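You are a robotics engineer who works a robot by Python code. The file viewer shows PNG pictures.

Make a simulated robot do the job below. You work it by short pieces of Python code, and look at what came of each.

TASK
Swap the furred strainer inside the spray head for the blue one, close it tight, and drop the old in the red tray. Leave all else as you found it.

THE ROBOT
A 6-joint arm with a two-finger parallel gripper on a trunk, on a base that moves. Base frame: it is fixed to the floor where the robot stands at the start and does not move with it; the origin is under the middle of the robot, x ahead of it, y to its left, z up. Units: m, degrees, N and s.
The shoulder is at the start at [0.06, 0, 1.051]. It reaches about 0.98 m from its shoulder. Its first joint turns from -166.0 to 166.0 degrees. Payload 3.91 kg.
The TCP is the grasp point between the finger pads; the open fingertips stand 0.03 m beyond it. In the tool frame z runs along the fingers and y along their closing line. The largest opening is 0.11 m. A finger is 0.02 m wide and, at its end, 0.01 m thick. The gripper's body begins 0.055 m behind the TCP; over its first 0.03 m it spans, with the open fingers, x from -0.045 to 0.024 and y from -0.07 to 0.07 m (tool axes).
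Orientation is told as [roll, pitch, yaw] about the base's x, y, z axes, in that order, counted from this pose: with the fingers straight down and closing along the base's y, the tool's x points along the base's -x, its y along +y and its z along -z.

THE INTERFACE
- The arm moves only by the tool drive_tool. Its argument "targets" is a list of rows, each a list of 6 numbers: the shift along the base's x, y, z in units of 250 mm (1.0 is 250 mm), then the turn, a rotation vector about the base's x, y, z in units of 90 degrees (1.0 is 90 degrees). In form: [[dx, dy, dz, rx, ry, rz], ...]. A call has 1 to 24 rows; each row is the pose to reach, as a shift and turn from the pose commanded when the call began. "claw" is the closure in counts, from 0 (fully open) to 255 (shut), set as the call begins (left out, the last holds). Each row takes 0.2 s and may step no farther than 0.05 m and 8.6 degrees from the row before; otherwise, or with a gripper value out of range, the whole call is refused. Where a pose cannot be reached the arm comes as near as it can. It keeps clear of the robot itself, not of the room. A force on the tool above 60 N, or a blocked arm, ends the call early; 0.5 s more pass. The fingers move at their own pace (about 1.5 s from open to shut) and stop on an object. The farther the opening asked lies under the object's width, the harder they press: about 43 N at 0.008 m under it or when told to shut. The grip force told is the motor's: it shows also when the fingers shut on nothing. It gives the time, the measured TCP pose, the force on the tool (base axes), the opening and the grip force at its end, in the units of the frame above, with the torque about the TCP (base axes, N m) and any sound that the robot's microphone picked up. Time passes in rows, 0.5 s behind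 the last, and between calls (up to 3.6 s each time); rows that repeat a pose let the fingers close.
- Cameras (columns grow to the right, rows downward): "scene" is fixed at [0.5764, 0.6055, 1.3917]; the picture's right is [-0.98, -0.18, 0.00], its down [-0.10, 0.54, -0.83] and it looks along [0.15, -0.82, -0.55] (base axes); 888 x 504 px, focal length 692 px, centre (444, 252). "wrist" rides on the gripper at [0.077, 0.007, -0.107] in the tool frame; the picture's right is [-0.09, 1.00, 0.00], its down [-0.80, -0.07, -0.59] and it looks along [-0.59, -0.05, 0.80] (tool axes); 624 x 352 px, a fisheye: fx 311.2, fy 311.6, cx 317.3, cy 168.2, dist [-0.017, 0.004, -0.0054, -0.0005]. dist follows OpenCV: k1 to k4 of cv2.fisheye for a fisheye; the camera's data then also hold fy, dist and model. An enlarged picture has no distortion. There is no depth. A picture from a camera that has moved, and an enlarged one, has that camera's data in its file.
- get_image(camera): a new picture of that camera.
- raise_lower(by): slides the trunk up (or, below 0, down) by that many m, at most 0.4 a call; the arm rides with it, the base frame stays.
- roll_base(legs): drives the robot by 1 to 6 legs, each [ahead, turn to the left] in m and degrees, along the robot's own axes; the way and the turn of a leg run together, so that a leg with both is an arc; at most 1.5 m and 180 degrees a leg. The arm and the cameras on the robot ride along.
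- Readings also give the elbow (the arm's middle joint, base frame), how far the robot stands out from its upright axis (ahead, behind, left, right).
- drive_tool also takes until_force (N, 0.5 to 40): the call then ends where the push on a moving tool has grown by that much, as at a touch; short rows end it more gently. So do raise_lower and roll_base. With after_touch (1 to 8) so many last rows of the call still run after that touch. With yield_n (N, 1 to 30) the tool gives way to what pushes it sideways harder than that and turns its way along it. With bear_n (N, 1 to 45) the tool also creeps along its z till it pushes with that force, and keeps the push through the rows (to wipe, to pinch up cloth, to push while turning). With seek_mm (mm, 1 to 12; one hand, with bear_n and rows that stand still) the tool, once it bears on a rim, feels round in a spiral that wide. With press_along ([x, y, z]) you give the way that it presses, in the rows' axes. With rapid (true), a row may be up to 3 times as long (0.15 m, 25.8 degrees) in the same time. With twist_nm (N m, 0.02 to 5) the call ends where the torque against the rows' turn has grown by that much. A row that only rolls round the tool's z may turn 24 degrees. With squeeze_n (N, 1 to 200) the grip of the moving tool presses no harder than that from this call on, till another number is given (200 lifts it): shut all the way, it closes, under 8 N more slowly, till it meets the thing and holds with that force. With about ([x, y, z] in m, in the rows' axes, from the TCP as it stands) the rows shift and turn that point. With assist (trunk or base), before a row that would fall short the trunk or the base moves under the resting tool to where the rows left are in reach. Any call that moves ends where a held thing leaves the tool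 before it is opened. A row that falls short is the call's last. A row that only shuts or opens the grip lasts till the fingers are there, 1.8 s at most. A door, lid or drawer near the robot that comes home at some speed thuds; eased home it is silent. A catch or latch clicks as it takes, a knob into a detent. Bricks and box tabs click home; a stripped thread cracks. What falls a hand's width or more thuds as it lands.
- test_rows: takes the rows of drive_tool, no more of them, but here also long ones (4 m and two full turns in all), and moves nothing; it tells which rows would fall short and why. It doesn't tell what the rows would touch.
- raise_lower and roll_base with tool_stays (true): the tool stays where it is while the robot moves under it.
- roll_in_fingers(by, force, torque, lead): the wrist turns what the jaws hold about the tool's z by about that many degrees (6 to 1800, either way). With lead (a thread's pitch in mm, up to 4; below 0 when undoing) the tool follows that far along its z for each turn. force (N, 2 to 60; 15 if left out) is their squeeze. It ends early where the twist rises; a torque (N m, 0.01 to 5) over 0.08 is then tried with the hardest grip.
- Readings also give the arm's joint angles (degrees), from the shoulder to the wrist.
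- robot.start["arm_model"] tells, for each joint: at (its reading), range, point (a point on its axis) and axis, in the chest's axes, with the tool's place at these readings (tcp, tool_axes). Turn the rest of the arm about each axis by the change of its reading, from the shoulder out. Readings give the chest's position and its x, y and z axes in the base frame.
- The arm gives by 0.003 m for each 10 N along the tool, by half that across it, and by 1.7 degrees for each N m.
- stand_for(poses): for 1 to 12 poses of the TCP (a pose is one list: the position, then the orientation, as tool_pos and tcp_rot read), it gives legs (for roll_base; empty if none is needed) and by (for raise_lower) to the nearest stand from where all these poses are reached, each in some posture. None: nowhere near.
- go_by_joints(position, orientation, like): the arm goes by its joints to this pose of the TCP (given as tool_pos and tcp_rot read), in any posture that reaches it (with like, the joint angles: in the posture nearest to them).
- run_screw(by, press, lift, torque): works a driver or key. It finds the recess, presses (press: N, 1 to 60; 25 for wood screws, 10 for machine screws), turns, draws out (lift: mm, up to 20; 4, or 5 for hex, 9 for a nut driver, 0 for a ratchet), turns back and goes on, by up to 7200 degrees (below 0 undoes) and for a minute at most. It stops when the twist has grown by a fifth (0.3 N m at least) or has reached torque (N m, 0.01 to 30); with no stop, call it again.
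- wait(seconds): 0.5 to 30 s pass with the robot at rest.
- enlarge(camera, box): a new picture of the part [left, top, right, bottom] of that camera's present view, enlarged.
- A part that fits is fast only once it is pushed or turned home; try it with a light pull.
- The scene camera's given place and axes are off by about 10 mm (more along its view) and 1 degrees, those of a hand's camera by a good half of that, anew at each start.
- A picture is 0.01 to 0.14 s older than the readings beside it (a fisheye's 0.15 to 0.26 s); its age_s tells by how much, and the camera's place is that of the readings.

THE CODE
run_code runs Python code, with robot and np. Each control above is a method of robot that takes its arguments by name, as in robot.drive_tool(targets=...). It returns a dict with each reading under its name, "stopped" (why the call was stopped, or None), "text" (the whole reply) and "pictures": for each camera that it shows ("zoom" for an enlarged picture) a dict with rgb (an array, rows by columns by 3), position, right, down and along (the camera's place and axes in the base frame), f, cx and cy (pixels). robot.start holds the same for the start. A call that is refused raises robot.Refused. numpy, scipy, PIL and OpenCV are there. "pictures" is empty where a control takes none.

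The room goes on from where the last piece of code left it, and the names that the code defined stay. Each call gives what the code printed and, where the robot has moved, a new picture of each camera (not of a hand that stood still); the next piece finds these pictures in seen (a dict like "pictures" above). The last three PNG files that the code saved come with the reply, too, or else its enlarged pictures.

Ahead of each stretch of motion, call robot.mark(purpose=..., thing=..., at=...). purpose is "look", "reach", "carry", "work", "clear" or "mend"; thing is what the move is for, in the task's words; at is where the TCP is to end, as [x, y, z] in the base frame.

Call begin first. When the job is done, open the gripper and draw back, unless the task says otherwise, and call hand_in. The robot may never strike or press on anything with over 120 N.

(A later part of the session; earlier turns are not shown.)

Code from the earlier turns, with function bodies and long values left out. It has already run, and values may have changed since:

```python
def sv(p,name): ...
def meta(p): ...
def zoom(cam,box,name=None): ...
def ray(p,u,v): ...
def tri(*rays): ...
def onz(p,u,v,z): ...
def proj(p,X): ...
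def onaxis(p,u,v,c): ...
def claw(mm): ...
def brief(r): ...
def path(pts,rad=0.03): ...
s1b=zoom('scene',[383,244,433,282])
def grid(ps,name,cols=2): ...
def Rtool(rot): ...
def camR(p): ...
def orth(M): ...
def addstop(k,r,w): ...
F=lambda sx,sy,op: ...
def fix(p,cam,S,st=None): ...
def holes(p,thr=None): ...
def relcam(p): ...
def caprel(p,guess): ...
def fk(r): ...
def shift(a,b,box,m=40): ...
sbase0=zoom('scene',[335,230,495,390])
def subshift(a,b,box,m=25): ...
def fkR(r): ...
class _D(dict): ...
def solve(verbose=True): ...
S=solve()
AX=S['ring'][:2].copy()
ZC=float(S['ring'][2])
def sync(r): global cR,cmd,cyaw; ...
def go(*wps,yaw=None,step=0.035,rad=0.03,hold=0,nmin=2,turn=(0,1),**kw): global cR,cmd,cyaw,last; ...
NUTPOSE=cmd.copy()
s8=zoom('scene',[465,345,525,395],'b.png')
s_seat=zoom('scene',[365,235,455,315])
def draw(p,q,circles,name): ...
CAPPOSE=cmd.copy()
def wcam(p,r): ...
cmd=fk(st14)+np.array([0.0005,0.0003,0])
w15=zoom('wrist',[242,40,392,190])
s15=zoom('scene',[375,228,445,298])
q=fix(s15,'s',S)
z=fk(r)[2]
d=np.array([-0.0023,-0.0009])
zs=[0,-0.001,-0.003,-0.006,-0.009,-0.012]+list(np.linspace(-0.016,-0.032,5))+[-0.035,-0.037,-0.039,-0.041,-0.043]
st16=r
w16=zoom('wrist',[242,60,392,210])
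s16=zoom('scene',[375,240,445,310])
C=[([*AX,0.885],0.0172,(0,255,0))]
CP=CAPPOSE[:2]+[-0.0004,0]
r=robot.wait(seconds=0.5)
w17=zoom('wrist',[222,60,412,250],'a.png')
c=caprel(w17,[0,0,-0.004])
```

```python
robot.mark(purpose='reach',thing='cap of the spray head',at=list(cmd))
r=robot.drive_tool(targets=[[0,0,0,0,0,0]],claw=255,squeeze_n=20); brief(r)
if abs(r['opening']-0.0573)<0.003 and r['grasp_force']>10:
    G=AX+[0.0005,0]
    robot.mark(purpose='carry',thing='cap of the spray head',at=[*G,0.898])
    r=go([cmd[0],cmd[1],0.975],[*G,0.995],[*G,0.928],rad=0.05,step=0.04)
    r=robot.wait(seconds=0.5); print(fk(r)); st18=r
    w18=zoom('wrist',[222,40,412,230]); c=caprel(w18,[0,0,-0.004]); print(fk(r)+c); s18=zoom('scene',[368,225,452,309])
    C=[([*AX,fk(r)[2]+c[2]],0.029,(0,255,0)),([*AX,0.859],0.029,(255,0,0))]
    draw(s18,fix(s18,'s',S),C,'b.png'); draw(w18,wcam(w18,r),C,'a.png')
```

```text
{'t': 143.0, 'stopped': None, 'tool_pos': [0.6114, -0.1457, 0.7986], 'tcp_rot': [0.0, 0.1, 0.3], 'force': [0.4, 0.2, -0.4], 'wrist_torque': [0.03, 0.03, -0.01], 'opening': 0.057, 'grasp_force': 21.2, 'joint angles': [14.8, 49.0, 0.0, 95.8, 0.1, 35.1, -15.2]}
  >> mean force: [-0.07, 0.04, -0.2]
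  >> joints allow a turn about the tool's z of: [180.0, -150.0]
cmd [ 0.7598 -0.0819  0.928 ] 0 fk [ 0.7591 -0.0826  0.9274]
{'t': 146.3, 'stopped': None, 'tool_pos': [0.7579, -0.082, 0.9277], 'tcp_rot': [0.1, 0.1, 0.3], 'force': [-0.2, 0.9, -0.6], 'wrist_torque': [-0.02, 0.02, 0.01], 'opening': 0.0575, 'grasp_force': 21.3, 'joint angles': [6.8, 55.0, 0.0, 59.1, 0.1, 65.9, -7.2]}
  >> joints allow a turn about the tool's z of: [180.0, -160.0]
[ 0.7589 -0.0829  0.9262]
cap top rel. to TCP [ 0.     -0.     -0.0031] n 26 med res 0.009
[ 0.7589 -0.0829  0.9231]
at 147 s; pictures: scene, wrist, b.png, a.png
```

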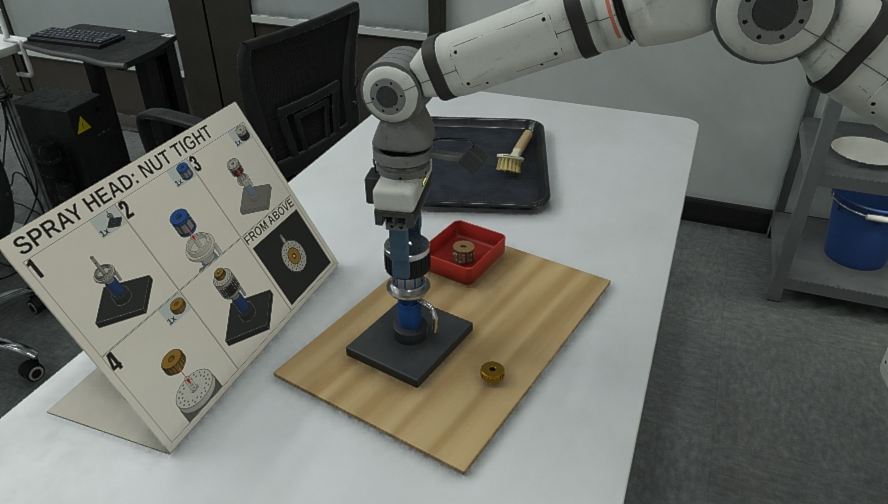

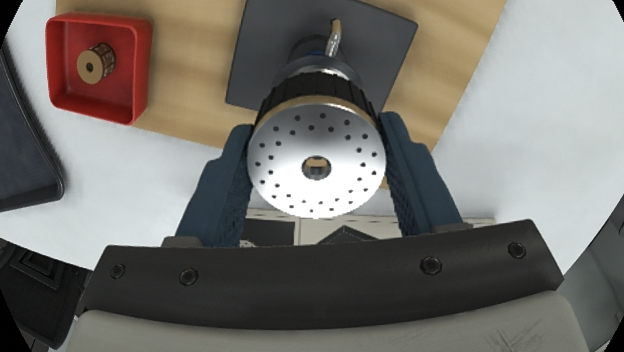

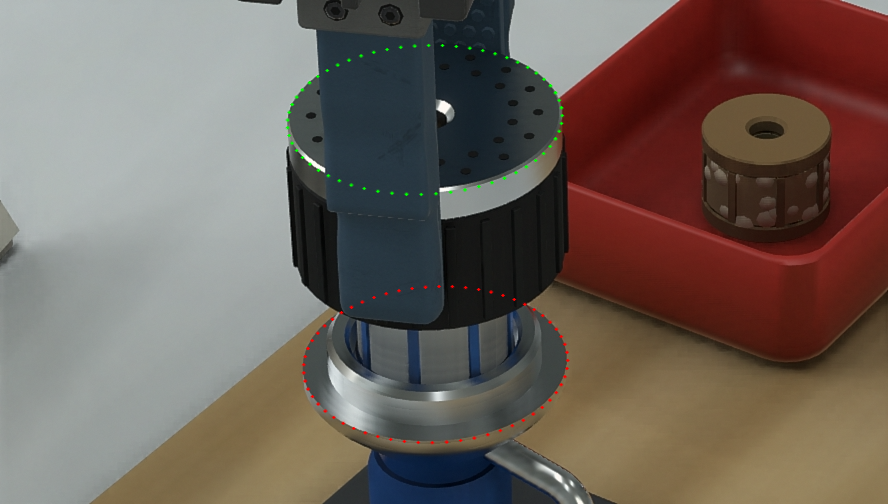

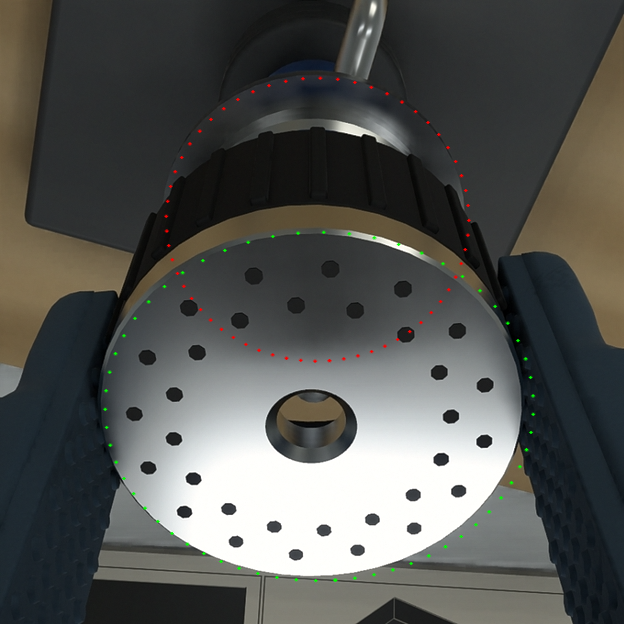

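```python
robot.mark(purpose='carry',thing='cap of the spray head',at=[*AX,0.898])
d=np.array([0.0001,0.0007])
zs=list(np.linspace(-0.002,-0.023,8))+[-0.025,-0.027,-0.029,-0.031,-0.033,-0.035]
r=robot.drive_tool(targets=[[float(d[0]/.25),float(d[1]/.25),float(z/.25),0,0,0] for z in zs],until_force=7); last=r; brief(r); print(fk(r))
r=robot.wait(seconds=0.5); brief(r); st19=r
w19=zoom('wrist',[222,60,412,250],'a.png'); c=caprel(w19,[0,0,-0.004]); print(fk(r)+c); s19=zoom('scene',[365,235,455,315],'b.png')
print(subshift(s_seat,s19,(470,130,580,330),12))
```

```text
{'t': 150.2, 'stopped': "stopped in row 14: the force on the tool changed by as much as was asked; the commanded pose now lies on the row's line, as far along as the tool got", 'tool_pos': [0.7586, -0.0807, 0.8999], 'tcp_rot': [0.0, 0.1, 0.3], 'force': [0.3, 0.5, 0.8], 'wrist_torque': [0.04, 0.0, 0.03], 'opening': 0.0575, 'grasp_force': 21.4, 'joint angles': [6.7, 57.0, 0.0, 59.8, 0.0, 63.2, -7.1]}
  >> joints allow a turn about the tool's z of: [180.0, -160.0]
  >> stopped in row 14: the force on the tool changed by as much as was asked; the commanded pose now lies on the row's line, as far along as the tool got
[ 0.7599 -0.0818  0.8987]
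{'t': 150.7, 'stopped': None, 'tool_pos': [0.7585, -0.0805, 0.8986], 'tcp_rot': [0.0, 0.1, 0.3], 'force': [1.1, -2.4, 1.0], 'wrist_torque': [-0.03, -0.02, 0.01], 'opening': 0.0575, 'grasp_force': 21.4, 'joint angles': [6.6, 56.8, 0.0, 60.2, 0.0, 63.0, -7.0]}
  >> mean force: [0.36, -1.03, 0.91]
cap top rel. to TCP [-0.      0.     -0.0031] n 28 med res 0.007
[ 0.7591 -0.0806  0.8955]
(-1.0, 2.5, 0.9939380288124084)
at 151 s; pictures: scene, wrist, a.png, b.png
```

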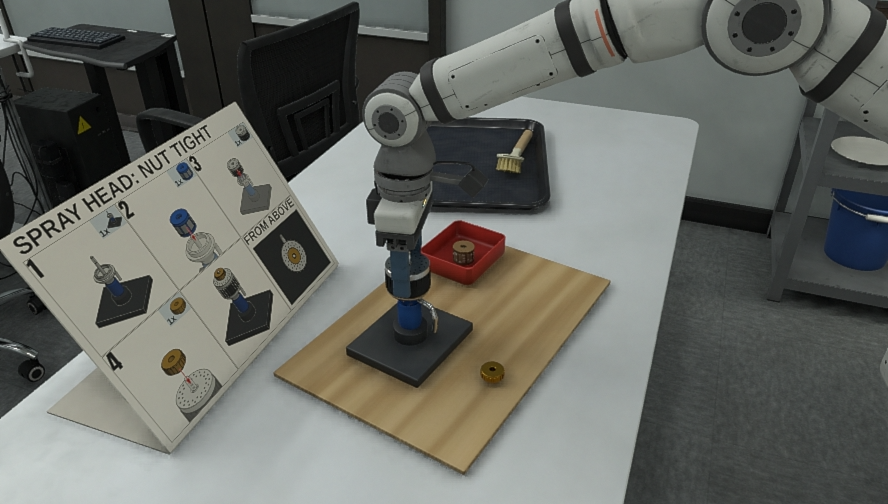

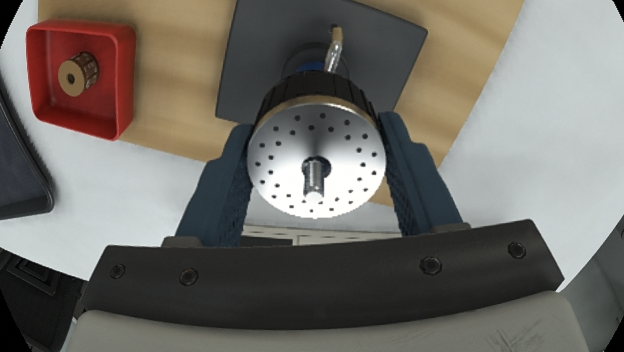

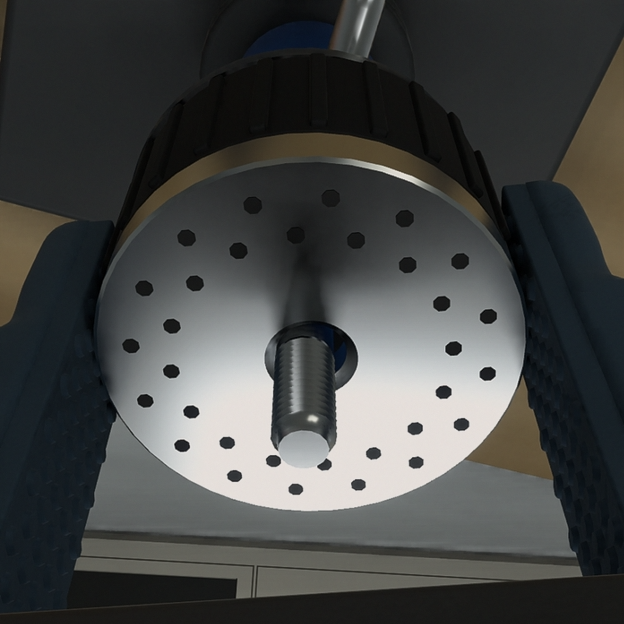

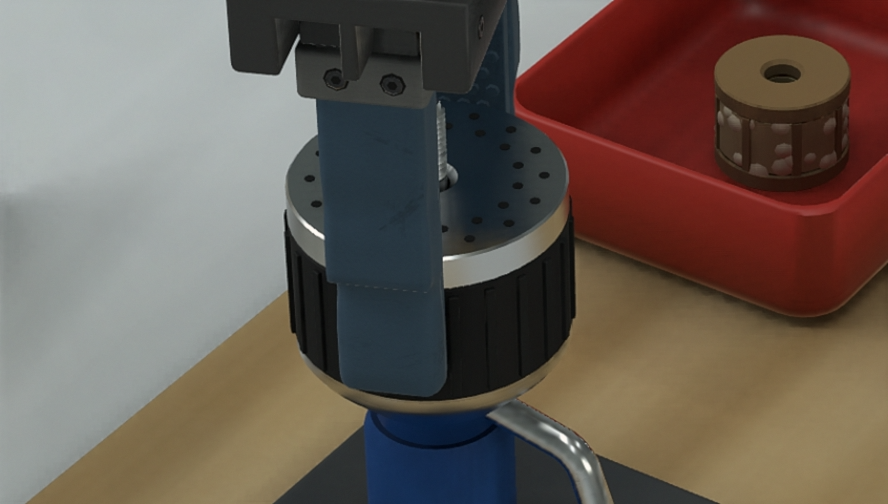

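```python
sync(st19)
NX=onz(fix(s8,'s',S),419,240,0.7732); print(NX,NUTPOSE)
NP=0.5*(NX[:2]+NUTPOSE[:2])
robot.mark(purpose='clear',thing='cap of the spray head',at=[*AX,0.96])
r=robot.drive_tool(targets=[[0,0,0,0,0,0]],claw=claw(68)); brief(r)
robot.mark(purpose='reach',thing='nut of the spray head',at=[*NP,0.792])
r=go([cmd[0],cmd[1],0.968],[NP[0]+0.005,NP[1],0.96],[*NP,0.85],yaw=0,rad=0.035,step=0.042)
r=go([*NP,0.7922],step=0.025,claw=claw(42))
r=robot.wait(seconds=0.5); print(fk(r)); st20=r
w20=zoom('wrist',[252,55,382,185]); draw(w20,wcam(w20,r),[([*fk(r)[:2],0.7732],0.015,(0,255,0)),([*fk(r)[:2],0.7732],0.0047,(0,255,0))],'a.png')
s20=zoom('scene',[378,238,440,304],'b.png')
```

```text
[ 0.6389 -0.0359  0.7732] [ 0.64   -0.0333  0.7931]
{'t': 151.5, 'stopped': None, 'tool_pos': [0.758, -0.0799, 0.899], 'tcp_rot': [0.0, 0.1, 0.3], 'force': [-0.3, 0.0, -0.8], 'wrist_torque': [0.03, 0.0, 0.01], 'opening': 0.0682, 'grasp_force': 0.1, 'joint angles': [6.5, 56.9, 0.0, 60.2, 0.0, 62.9, -6.9]}
  >> mean force: [0.29, -0.73, 0.01]
  >> joints allow a turn about the tool's z of: [180.0, -160.0]
cmd [ 0.6395 -0.0346  0.85  ] 0 fk [ 0.641  -0.0352  0.8489]
{'t': 154.1, 'stopped': None, 'tool_pos': [0.6395, -0.0359, 0.8495], 'tcp_rot': [0.0, -0.1, -0.2], 'force': [0.3, 0.5, 0.1], 'wrist_torque': [-0.04, -0.01, -0.01], 'opening': 0.0682, 'grasp_force': 0.0, 'joint angles': [3.5, 44.8, 0.0, 94.1, 0.0, 41.0, -3.4]}
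  >> joints allow a turn about the tool's z of: [170.0, -170.0]
cmd [ 0.6395 -0.0346  0.7922] 0 fk [ 0.6411 -0.0342  0.7911]
{'t': 155.3, 'stopped': None, 'tool_pos': [0.6415, -0.0334, 0.7918], 'tcp_rot': [0.0, 0.2, -0.1], 'force': [-0.4, 0.0, 0.5], 'wrist_torque': [-0.03, -0.01, 0.01], 'opening': 0.0482, 'grasp_force': 0.0, 'joint angles': [3.4, 50.9, 0.0, 93.2, 0.0, 36.2, -3.2]}
  >> joints allow a turn about the tool's z of: [170.0, -170.0]
[ 0.6415 -0.0342  0.791 ]
at 156 s; pictures: scene, wrist, a.png, b.png
```

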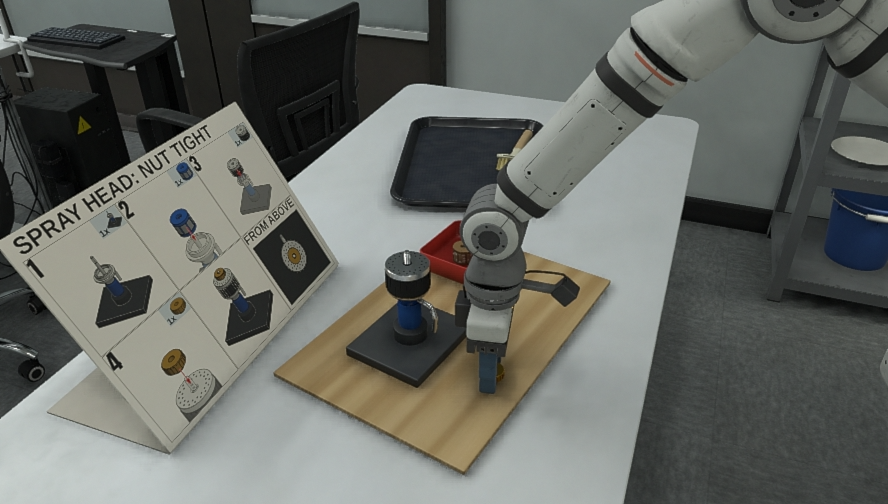

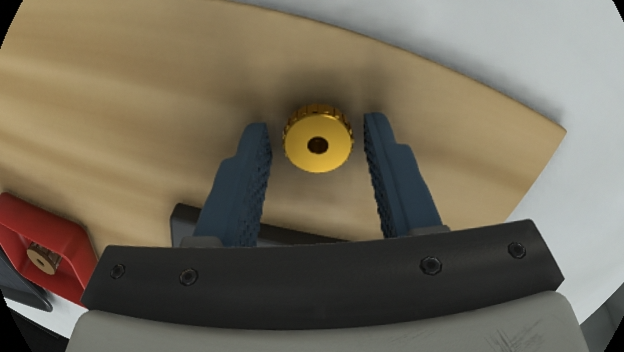

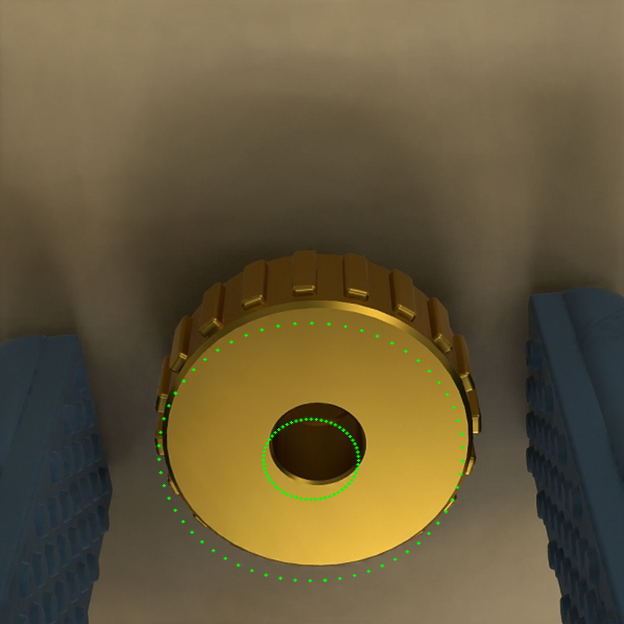

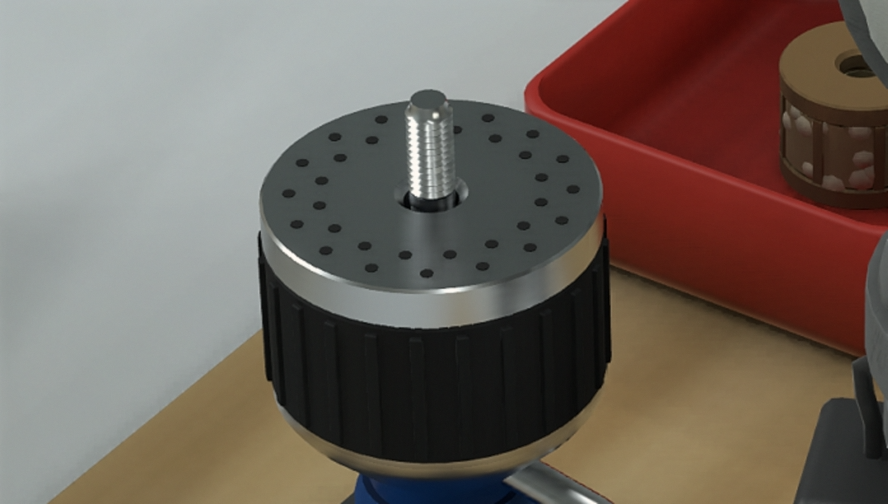

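```python
X=onz(wcam(w20,st20),318,445,0.7732); print(X-fk(st20))
cmd=0.5*(fk(st20)+cmd+np.array([0.0015,0,-0.001]))
robot.mark(purpose='reach',thing='nut of the spray head',at=[X[0],X[1],0.792])
r=go([X[0],X[1],0.792],claw=255,squeeze_n=20,nmin=1)
r=robot.wait(seconds=0.8); brief(r); print(fk(r)); st21=r
w21=zoom('wrist',[252,55,382,185]); draw(w21,wcam(w21,r),[([*fk(r)[:2],0.7732],0.015,(0,255,0)),([*fk(r)[:2],0.7732],0.0047,(0,255,0))],'c.png')
NZ=fk(r)[2]-0.7732
if abs(r['opening']-0.030)<0.003 and r['grasp_force']>10:
    robot.mark(purpose='carry',thing='nut of the spray head',at=[*AX,0.936])
    r=go([cmd[0],cmd[1],0.97],[*AX,0.98],[*AX,0.953],yaw=105,rad=0.045,step=0.04,turn=(0.25,0.97))
    r=robot.wait(seconds=0.5); print(fk(r)); st22=r
    w22=zoom('wrist',[252,40,382,185]); s22=zoom('scene',[378,222,440,280])
    C=[([*AX,fk(r)[2]-NZ],0.015,(0,255,0)),([*AX,fk(r)[2]-NZ],0.0047,(0,255,0)),([*AX,0.9133],0.003,(255,0,0))]
    draw(s22,fix(s22,'s',S),C,'b.png'); draw(w22,wcam(w22,r),C,'a.png')
```

```text
[-0.0016  0.0009 -0.0178]
cmd [ 0.6399 -0.0333  0.792 ] 0 fk [ 0.64   -0.0331  0.7923]
{'t': 156.9, 'stopped': None, 'tool_pos': [0.6382, -0.0338, 0.7929], 'tcp_rot': [0.0, 0.2, -0.1], 'force': [-0.2, -0.1, 1.1], 'wrist_torque': [0.02, 0.02, -0.01], 'opening': 0.0291, 'grasp_force': 17.0, 'joint angles': [3.3, 50.6, 0.0, 93.6, 0.0, 36.0, -3.2]}
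  >> joints allow a turn about the tool's z of: [170.0, -170.0]
{'t': 157.7, 'stopped': None, 'tool_pos': [0.6382, -0.0338, 0.7926], 'tcp_rot': [0.0, 0.3, -0.1], 'force': [-1.1, 0.1, 0.9], 'wrist_torque': [0.01, 0.01, 0.0], 'opening': 0.0287, 'grasp_force': 20.9, 'joint angles': [3.3, 50.7, 0.0, 93.5, 0.0, 36.1, -3.1]}
  >> mean force: [-0.28, 0.08, 0.01]
[ 0.6399 -0.0331  0.7918]
cmd [ 0.7593 -0.0819  0.953 ] 105 fk [ 0.7585 -0.0845  0.9526]
{'t': 162.8, 'stopped': None, 'tool_pos': [0.7575, -0.0828, 0.9532], 'tcp_rot': [0.0, 0.1, 104.7], 'force': [0.2, -0.8, -0.1], 'wrist_torque': [0.01, -0.03, -0.02], 'opening': 0.0287, 'grasp_force': 20.8, 'joint angles': [6.9, 53.5, 0.0, 58.0, -0.1, 68.5, -111.5]}
  >> joints allow a turn about the tool's z of: [280.0, -60.0]
[ 0.7587 -0.0845  0.9538]
at 163 s; pictures: scene, wrist, c.png, b.png, a.png
```

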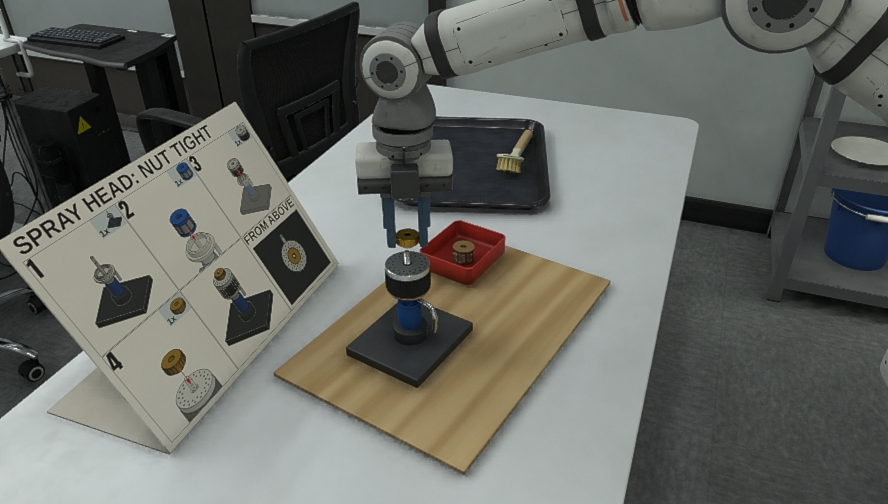

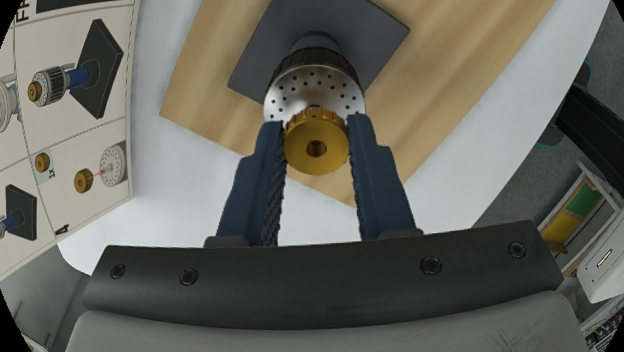

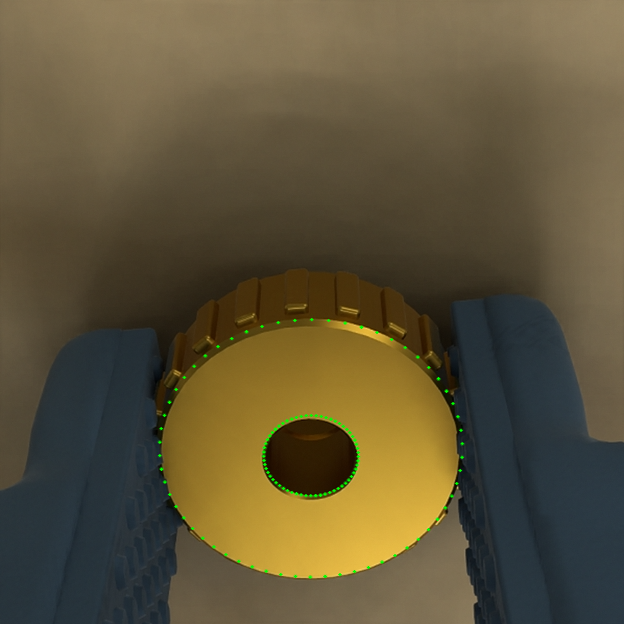

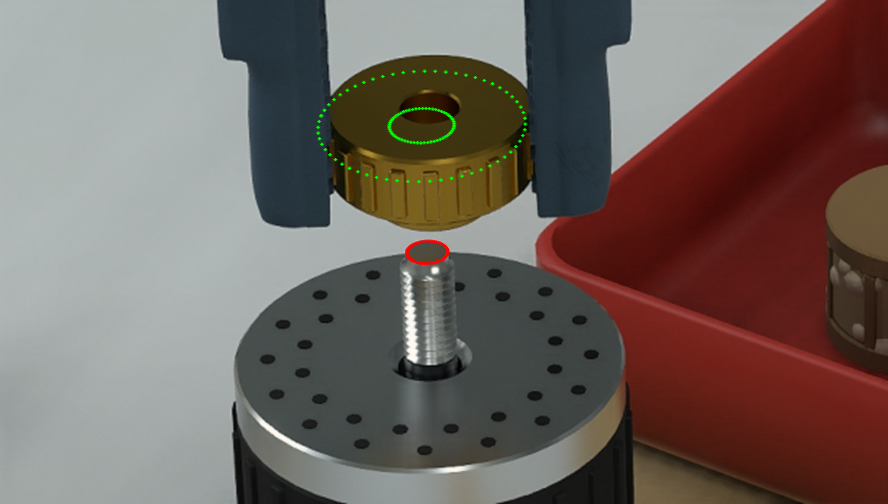

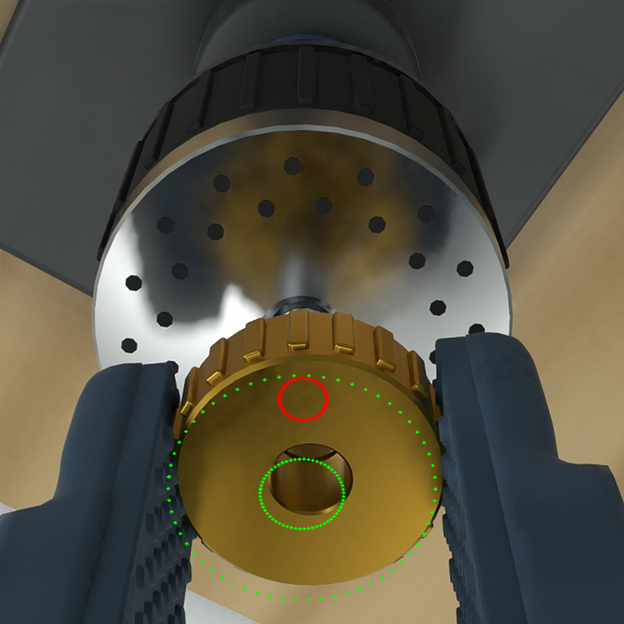

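```python
c=caprel(w22,np.r_[AX,ZC]-fk(st22))
robot.mark(purpose='carry',thing='nut of the spray head',at=[*AX,0.935])
d=np.array([0.0004,0.0019])
zs=[-0.001,-0.003,-0.005,-0.007,-0.009,-0.011,-0.013,-0.015,-0.017,-0.019,-0.021,-0.023,-0.025]
r=robot.drive_tool(targets=[[float(d[0]/.25),float(d[1]/.25),float(z/.25),0,0,0] for z in zs],until_force=4); last=r; brief(r); print(fk(r))
r=robot.wait(seconds=0.5); brief(r); print(fk(r)); st23=r
w23=zoom('wrist',[252,40,382,185]); s23=zoom('scene',[378,232,440,290]); c=caprel(w23,np.r_[AX,ZC]-fk(r))
C=[([*AX,fk(r)[2]-NZ],0.015,(0,255,0)),([*AX,fk(r)[2]-NZ],0.0047,(0,255,0))]
draw(s23,fix(s23,'s',S),C,'b.png'); draw(w23,wcam(w23,r),C,'a.png')
```

```text
cap top rel. to TCP [ 0.0008  0.0027 -0.0579] n 14 med res 0.013
{'t': 166.3, 'stopped': "stopped in row 12: the force on the tool changed by as much as was asked; the commanded pose now lies on the row's line, as far along as the tool got", 'tool_pos': [0.7595, -0.0804, 0.9333], 'tcp_rot': [0.1, 0.1, 104.8], 'force': [-0.4, -0.1, -2.3], 'wrist_torque': [0.04, 0.01, 0.0], 'opening': 0.0284, 'grasp_force': 20.1, 'joint angles': [6.6, 54.6, 0.0, 58.9, -0.1, 66.4, -111.2]}
  >> joints allow a turn about the tool's z of: [280.0, -60.0]
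  >> stopped in row 12: the force on the tool changed by as much as was asked; the commanded pose now lies on the row's line, as far along as the tool got
[ 0.7595 -0.0809  0.9335]
{'t': 166.8, 'stopped': None, 'tool_pos': [0.7595, -0.0804, 0.9333], 'tcp_rot': [0.0, 0.1, 104.6], 'force': [-0.9, -2.6, -1.6], 'wrist_torque': [-0.01, 0.01, -0.02], 'opening': 0.0284, 'grasp_force': 20.4, 'joint angles': [6.6, 54.6, 0.0, 59.0, -0.1, 66.3, -111.2]}
  >> mean force: [-0.88, -1.97, -1.74]
[ 0.7593 -0.081   0.9329]
cap top rel. to TCP [ 0.0023 -0.0023 -0.0148] n 5 med res 0.048
at 167 s; pictures: scene, wrist, b.png, a.png
```

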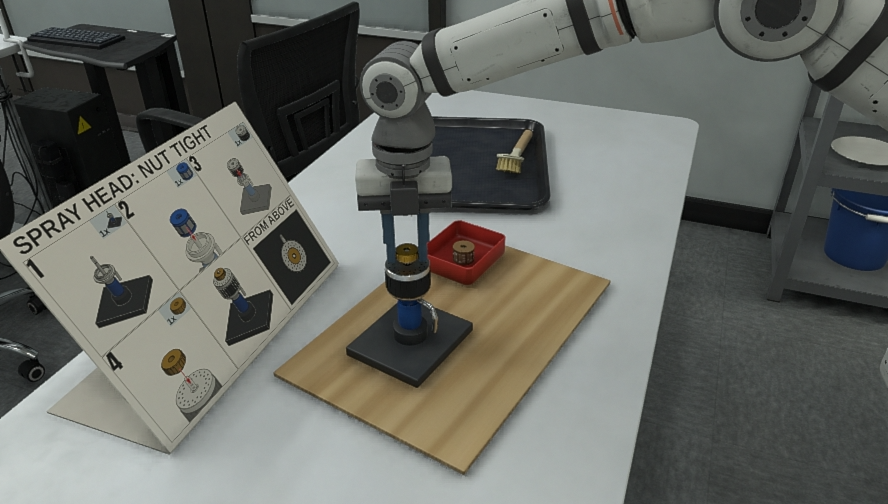

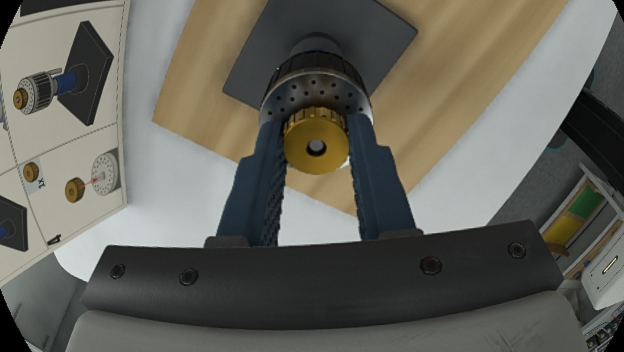

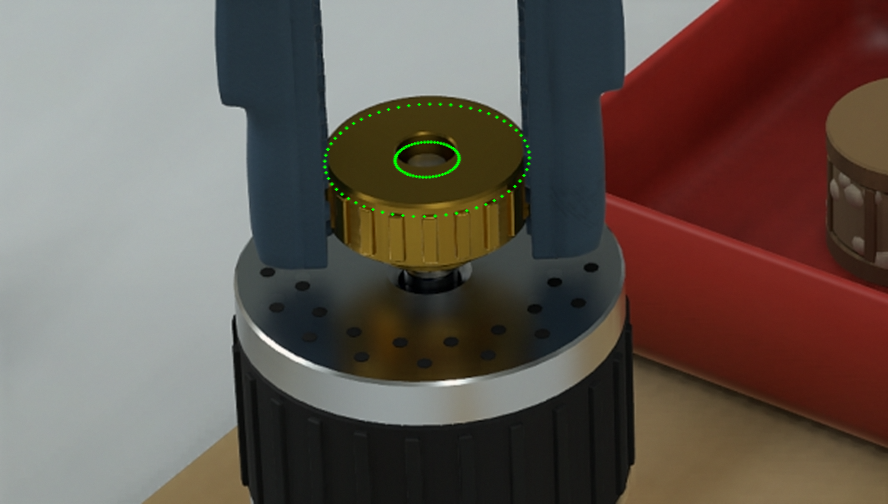

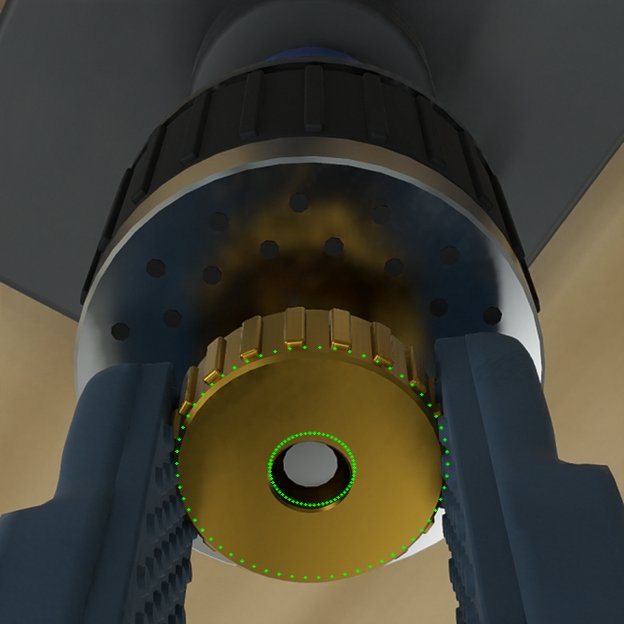

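```python
robot.mark(purpose='work',thing='nut of the spray head',at=[*AX,0.929])
r=robot.roll_in_fingers(by=1800,force=15,torque=0.4,lead=1.25); last=r; brief(r); print(fk(r))
r=robot.wait(seconds=0.5); print(fk(r)); st24=r
w24=zoom('wrist',[252,55,382,185],'a.png'); s24=zoom('scene',[383,244,433,282],'b.png'); sb24=zoom('scene',[335,230,495,390],'c.png')
```

```text
{'t': 224.4, 'stopped': None, 'tool_pos': [0.7578, -0.082, 0.9292], 'tcp_rot': [0.0, -0.9, -156.2], 'force': [-0.2, -0.5, 0.2], 'wrist_torque': [-0.02, -0.01, 0.01], 'opening': 0.0447, 'grasp_force': 0.1, 'joint angles': [6.5, 55.5, 0.0, 57.9, -0.5, 67.4, 150.0]}
  >> mean force: [-0.13, 0.07, -0.53]
  >> fingers rolled: 1520.0
  >> strokes: 9
[ 0.7596 -0.081   0.9287]
[ 0.7598 -0.0823  0.9281]
at 225 s; pictures: scene, wrist, a.png, b.png, c.png
```

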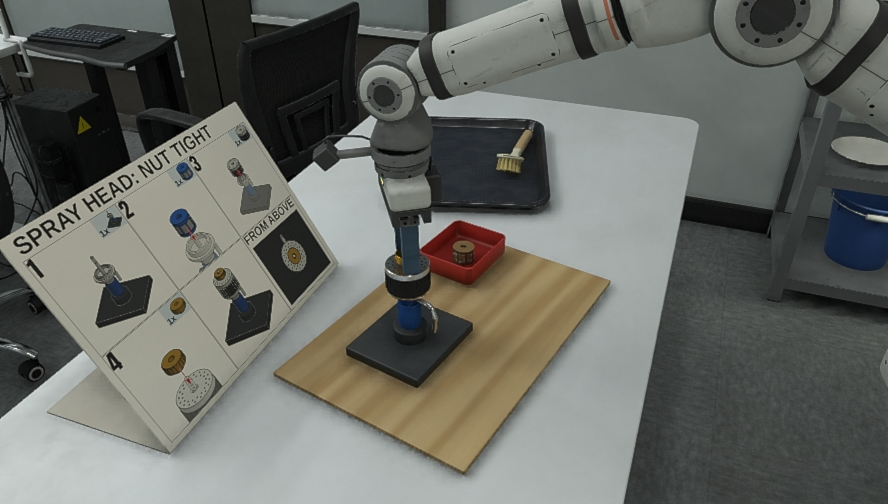

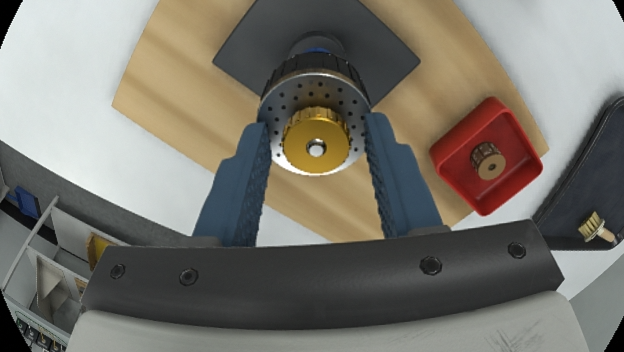

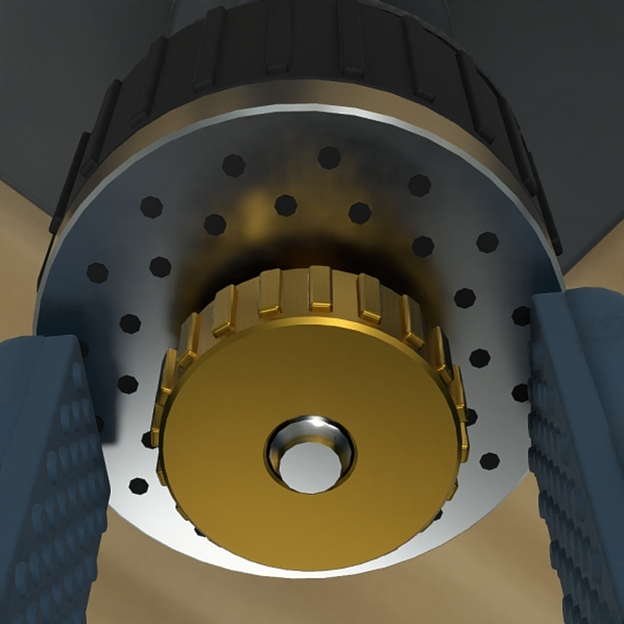

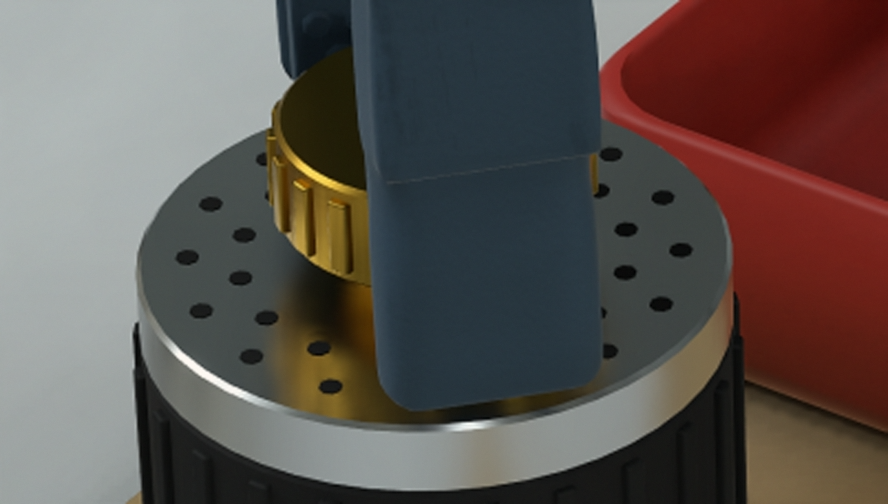

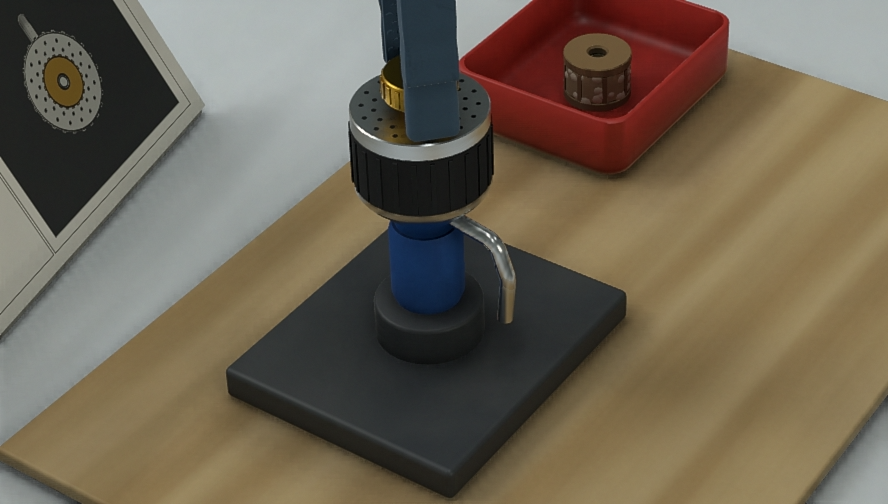

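```python
print(last['text'])
for nm,b in dict(L=(215,355,275,415),F=(420,450,490,490),R=(585,275,640,330),trig=(480,235,525,330)).items(): print(nm,subshift(sbase0,sb24,b,8))
print('nut',subshift(s1b,s24,(290,165,360,275),10)); q=fix(s24,'s',S); print(proj(q,[*AX,0.911])-proj(q,[*AX,0.910]))
```

```text
t: 224.4
tool_pos: [0.7578, -0.082, 0.9292]
tcp_rot: [0.0, -0.9, -156.2]
force: [-0.2, -0.5, 0.2]
mean force: [-0.13, 0.07, -0.53]
wrist_torque: [-0.02, -0.01, 0.01]
opening: 0.0447
grasp_force: 0.1
joint angles: [6.5, 55.5, 0.0, 57.9, -0.5, 67.4, 150.0]
elbow: [0.4109, -0.0371, 1.2468]
trunk travel left (down, up): [-0.476, 0.134]
robot x, y, heading: [-0.0019, 0.0006, -0.1]
stands out: [0.86, 0.26, 0.263, 0.263]
chest position: [0.0017, 0.0002, 1.0506]
chest axes: [[1.0, 0.0, -0.0003], [0.0, 1.0, 0.0], [0.0003, 0.0, 1.0]]
fingers rolled: 1520.0
strokes: 9
L (-0.5, 0.25, 0.9978413581848145)
F (-0.5, 0.25, 0.9956706166267395)
R (-0.5, 0.25, 0.9980403184890747)
trig (-0.5, 0.25, 0.9861646294593811)
nut (-1.0, 1.75, 0.9750632047653198)
[-0.3812 -8.6488]
at 225 s; pictures: none, as the robot has not moved
```

```python
robot.mark(purpose='work',thing='nut of the spray head',at=[*AX,0.928])
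r=robot.roll_in_fingers(by=180,force=15,torque=0.4,lead=1.25); last=r; brief(r); print(fk(r))
r=robot.wait(seconds=0.5); print(fk(r)); st25=r
w25=zoom('wrist',[252,55,382,185],'a.png'); s25=zoom('scene',[383,244,433,282],'b.png'); sb25=zoom('scene',[335,230,495,390],'c.png')
for nm,b in dict(L=(215,355,275,415),F=(420,450,490,490),R=(585,275,640,330)).items(): print(nm,subshift(sbase0,sb25,b,8))
print('nut',subshift(s1b,s25,(290,165,360,275),10))
```

```text
{'t': 236.8, 'stopped': None, 'tool_pos': [0.7574, -0.0815, 0.9287], 'tcp_rot': [0.0, -1.1, -156.5], 'force': [0.2, -0.3, -0.8], 'wrist_torque': [0.01, 0.0, 0.01], 'opening': 0.0447, 'grasp_force': 0.0, 'joint angles': [6.6, 55.6, 0.0, 57.8, -0.6, 67.5, 150.1]}
  >> mean force: [-0.31, 0.09, 0.17]
  >> fingers rolled: 180.0
  >> strokes: 2
[ 0.7593 -0.0826  0.9282]
[ 0.7594 -0.0826  0.9281]
L (-0.5, 0.25, 0.9977070093154907)
F (-0.5, 0.25, 0.9949906468391418)
R (-0.5, 0.25, 0.9980402588844299)
nut (-2.5, 1.0, 0.9768343567848206)
at 237 s; pictures: scene, wrist, a.png, b.png, c.png
```

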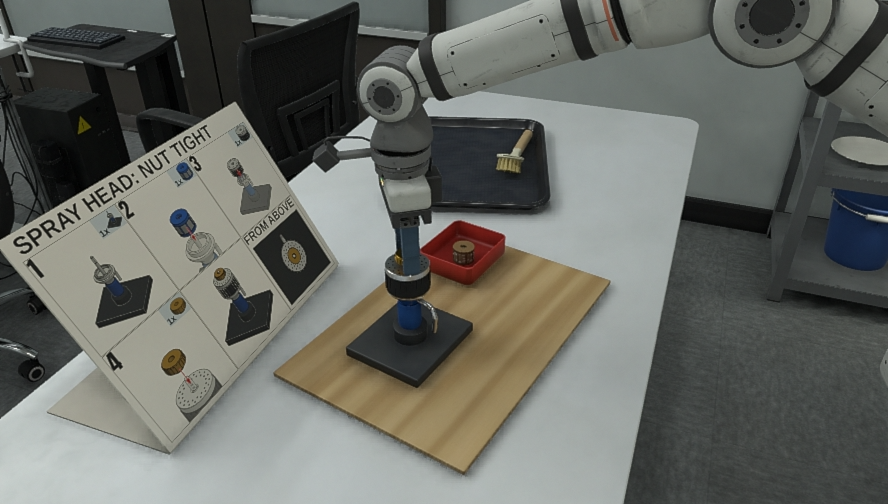

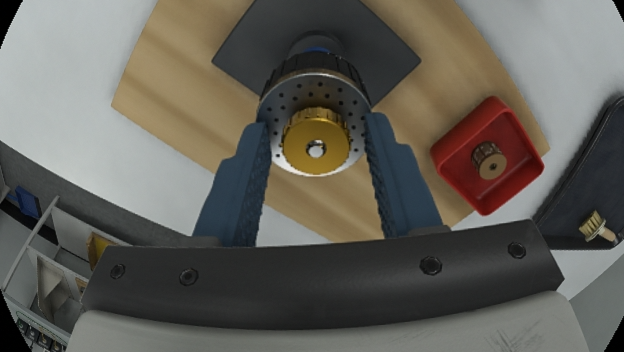

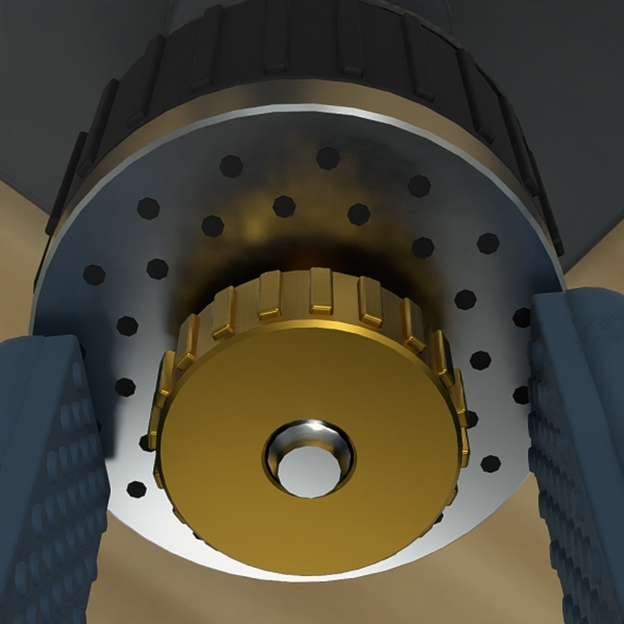

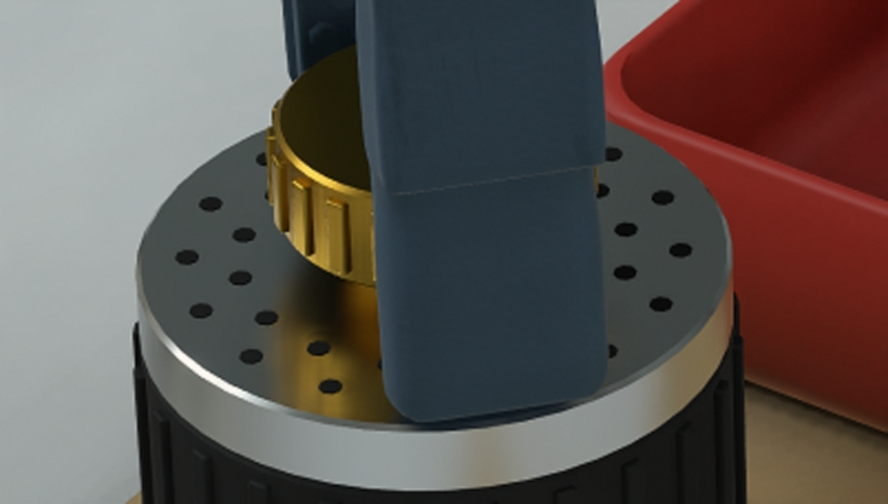

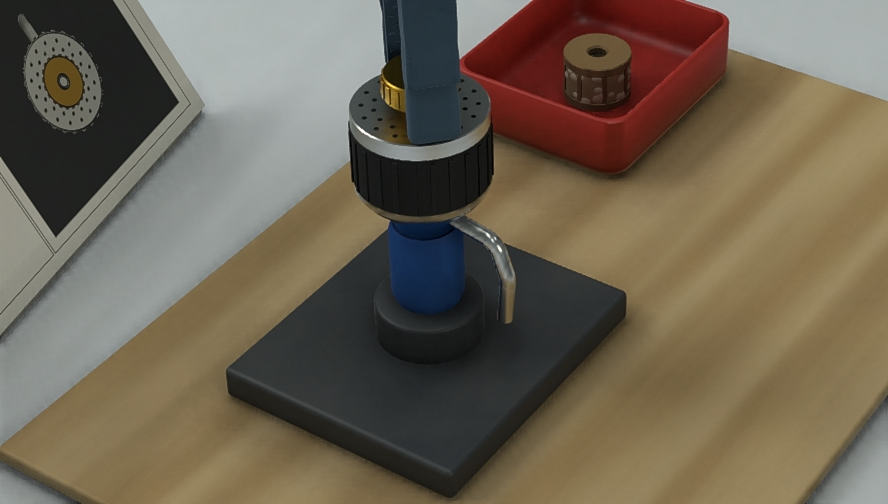

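```python
sync(st25)
robot.mark(purpose='work',thing='nut of the spray head',at=[*AX,0.9292])
r=go([AX[0]+0.0001,AX[1],0.9292],yaw=-75,claw=claw(39))
s26a=zoom('scene',[383,244,433,282])
r=robot.drive_tool(targets=[[0,0,0,0,0,0]],claw=255,squeeze_n=200); brief(r); print(fk(r)); st26=r
s26=zoom('scene',[383,244,433,282],'b.png')
```

```text
cmd [ 0.7594 -0.0819  0.9292] -75 fk [ 0.7584 -0.0822  0.9292]
{'t': 240.8, 'stopped': None, 'tool_pos': [0.7571, -0.0825, 0.9303], 'tcp_rot': [0.0, 0.2, -74.8], 'force': [-0.4, 0.6, -0.6], 'wrist_torque': [-0.01, -0.04, 0.01], 'opening': 0.0377, 'grasp_force': 0.1, 'joint angles': [6.8, 54.8, 0.0, 59.2, 0.2, 66.1, 68.0]}
  >> joints allow a turn about the tool's z of: [100.0, -240.0]
{'t': 241.3, 'stopped': None, 'tool_pos': [0.7581, -0.0816, 0.9316], 'tcp_rot': [0.1, 0.2, -74.8], 'force': [3.1, 1.0, 2.1], 'wrist_torque': [0.01, 0.12, 0.0], 'opening': 0.0288, 'grasp_force': 43.2, 'joint angles': [6.7, 54.8, 0.0, 59.0, 0.2, 66.1, 67.9]}
  >> mean force: [0.62, 0.22, 0.1]
  >> joints allow a turn about the tool's z of: [100.0, -240.0]
[ 0.7597 -0.081   0.9304]
at 241 s; pictures: scene, wrist, b.png
```

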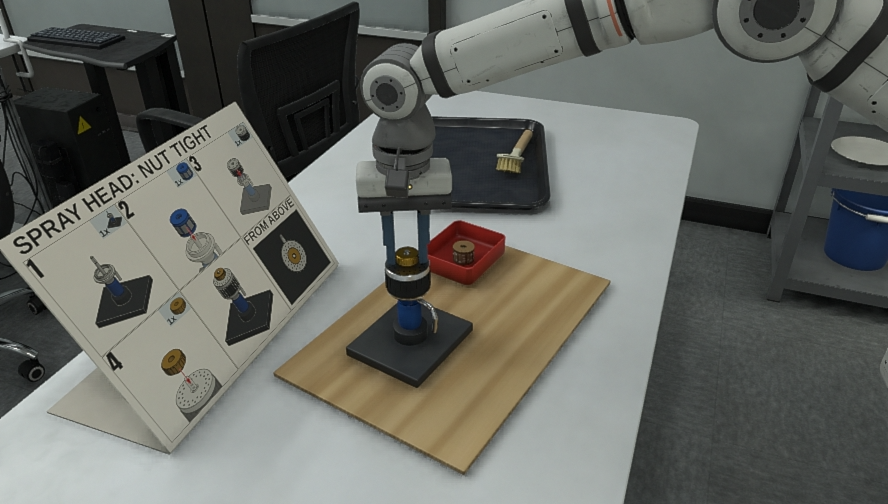

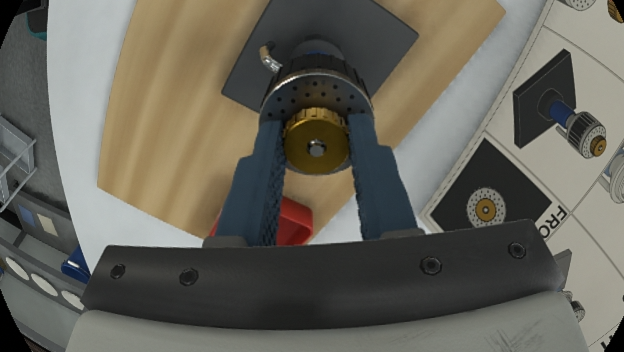

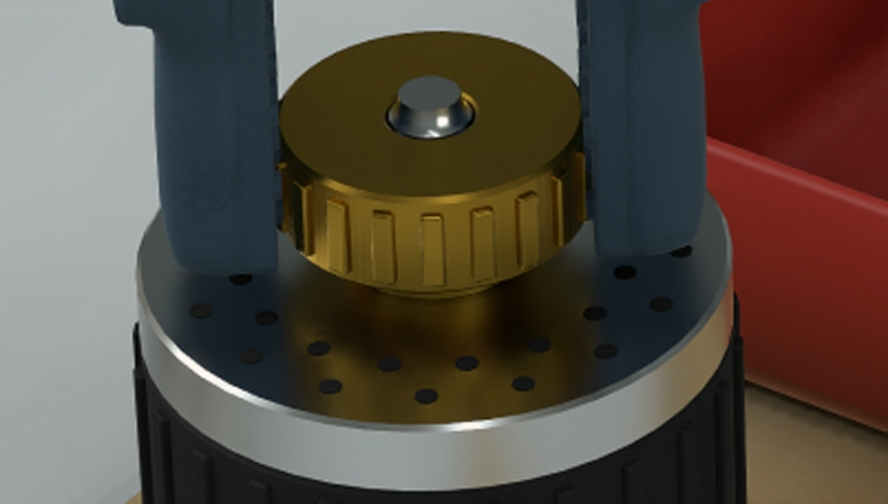

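```python
r=robot.drive_tool(targets=[[0,0,0,0,0,-1.25*i/90] for i in range(1,21)],twist_nm=0.4); last=r; brief(r); print(fk(r))
s27=zoom('scene',[383,244,433,282],'b.png'); sb27=zoom('scene',[335,230,495,390])
for nm,b in dict(L=(215,355,275,415),F=(420,450,490,490),R=(585,275,640,330)).items(): print(nm,subshift(sbase0,sb27,b,8))
print('nut',subshift(s26,s27,(365,195,505,290),22),subshift(s1b,s27,(365,195,505,290),22))
```

```text
{'t': 242.7, 'stopped': 'stopped in row 3: the torque grew by the amount asked; the commanded pose is now the measured one', 'tool_pos': [0.7581, -0.0815, 0.9316], 'tcp_rot': [0.0, 0.3, -77.1], 'force': [-1.6, 0.1, -0.3], 'wrist_torque': [-0.03, -0.04, -0.05], 'opening': 0.0288, 'grasp_force': 42.9, 'joint angles': [6.7, 54.8, 0.0, 59.0, 0.2, 66.2, 70.4]}
  >> joints allow a turn about the tool's z of: [100.0, -240.0]
  >> stopped in row 3: the torque grew by the amount asked; the commanded pose is now the measured one
[ 0.7592 -0.0811  0.9305]
L (-0.5, 0.25, 0.9976555705070496)
F (-0.5, 0.25, 0.9950433969497681)
R (-0.5, 0.25, 0.9978291392326355)
nut (-6.25, 0.25, 0.9150233268737793) (-8.5, 1.0, 0.7984463572502136)
at 243 s; pictures: scene, wrist, b.png
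```

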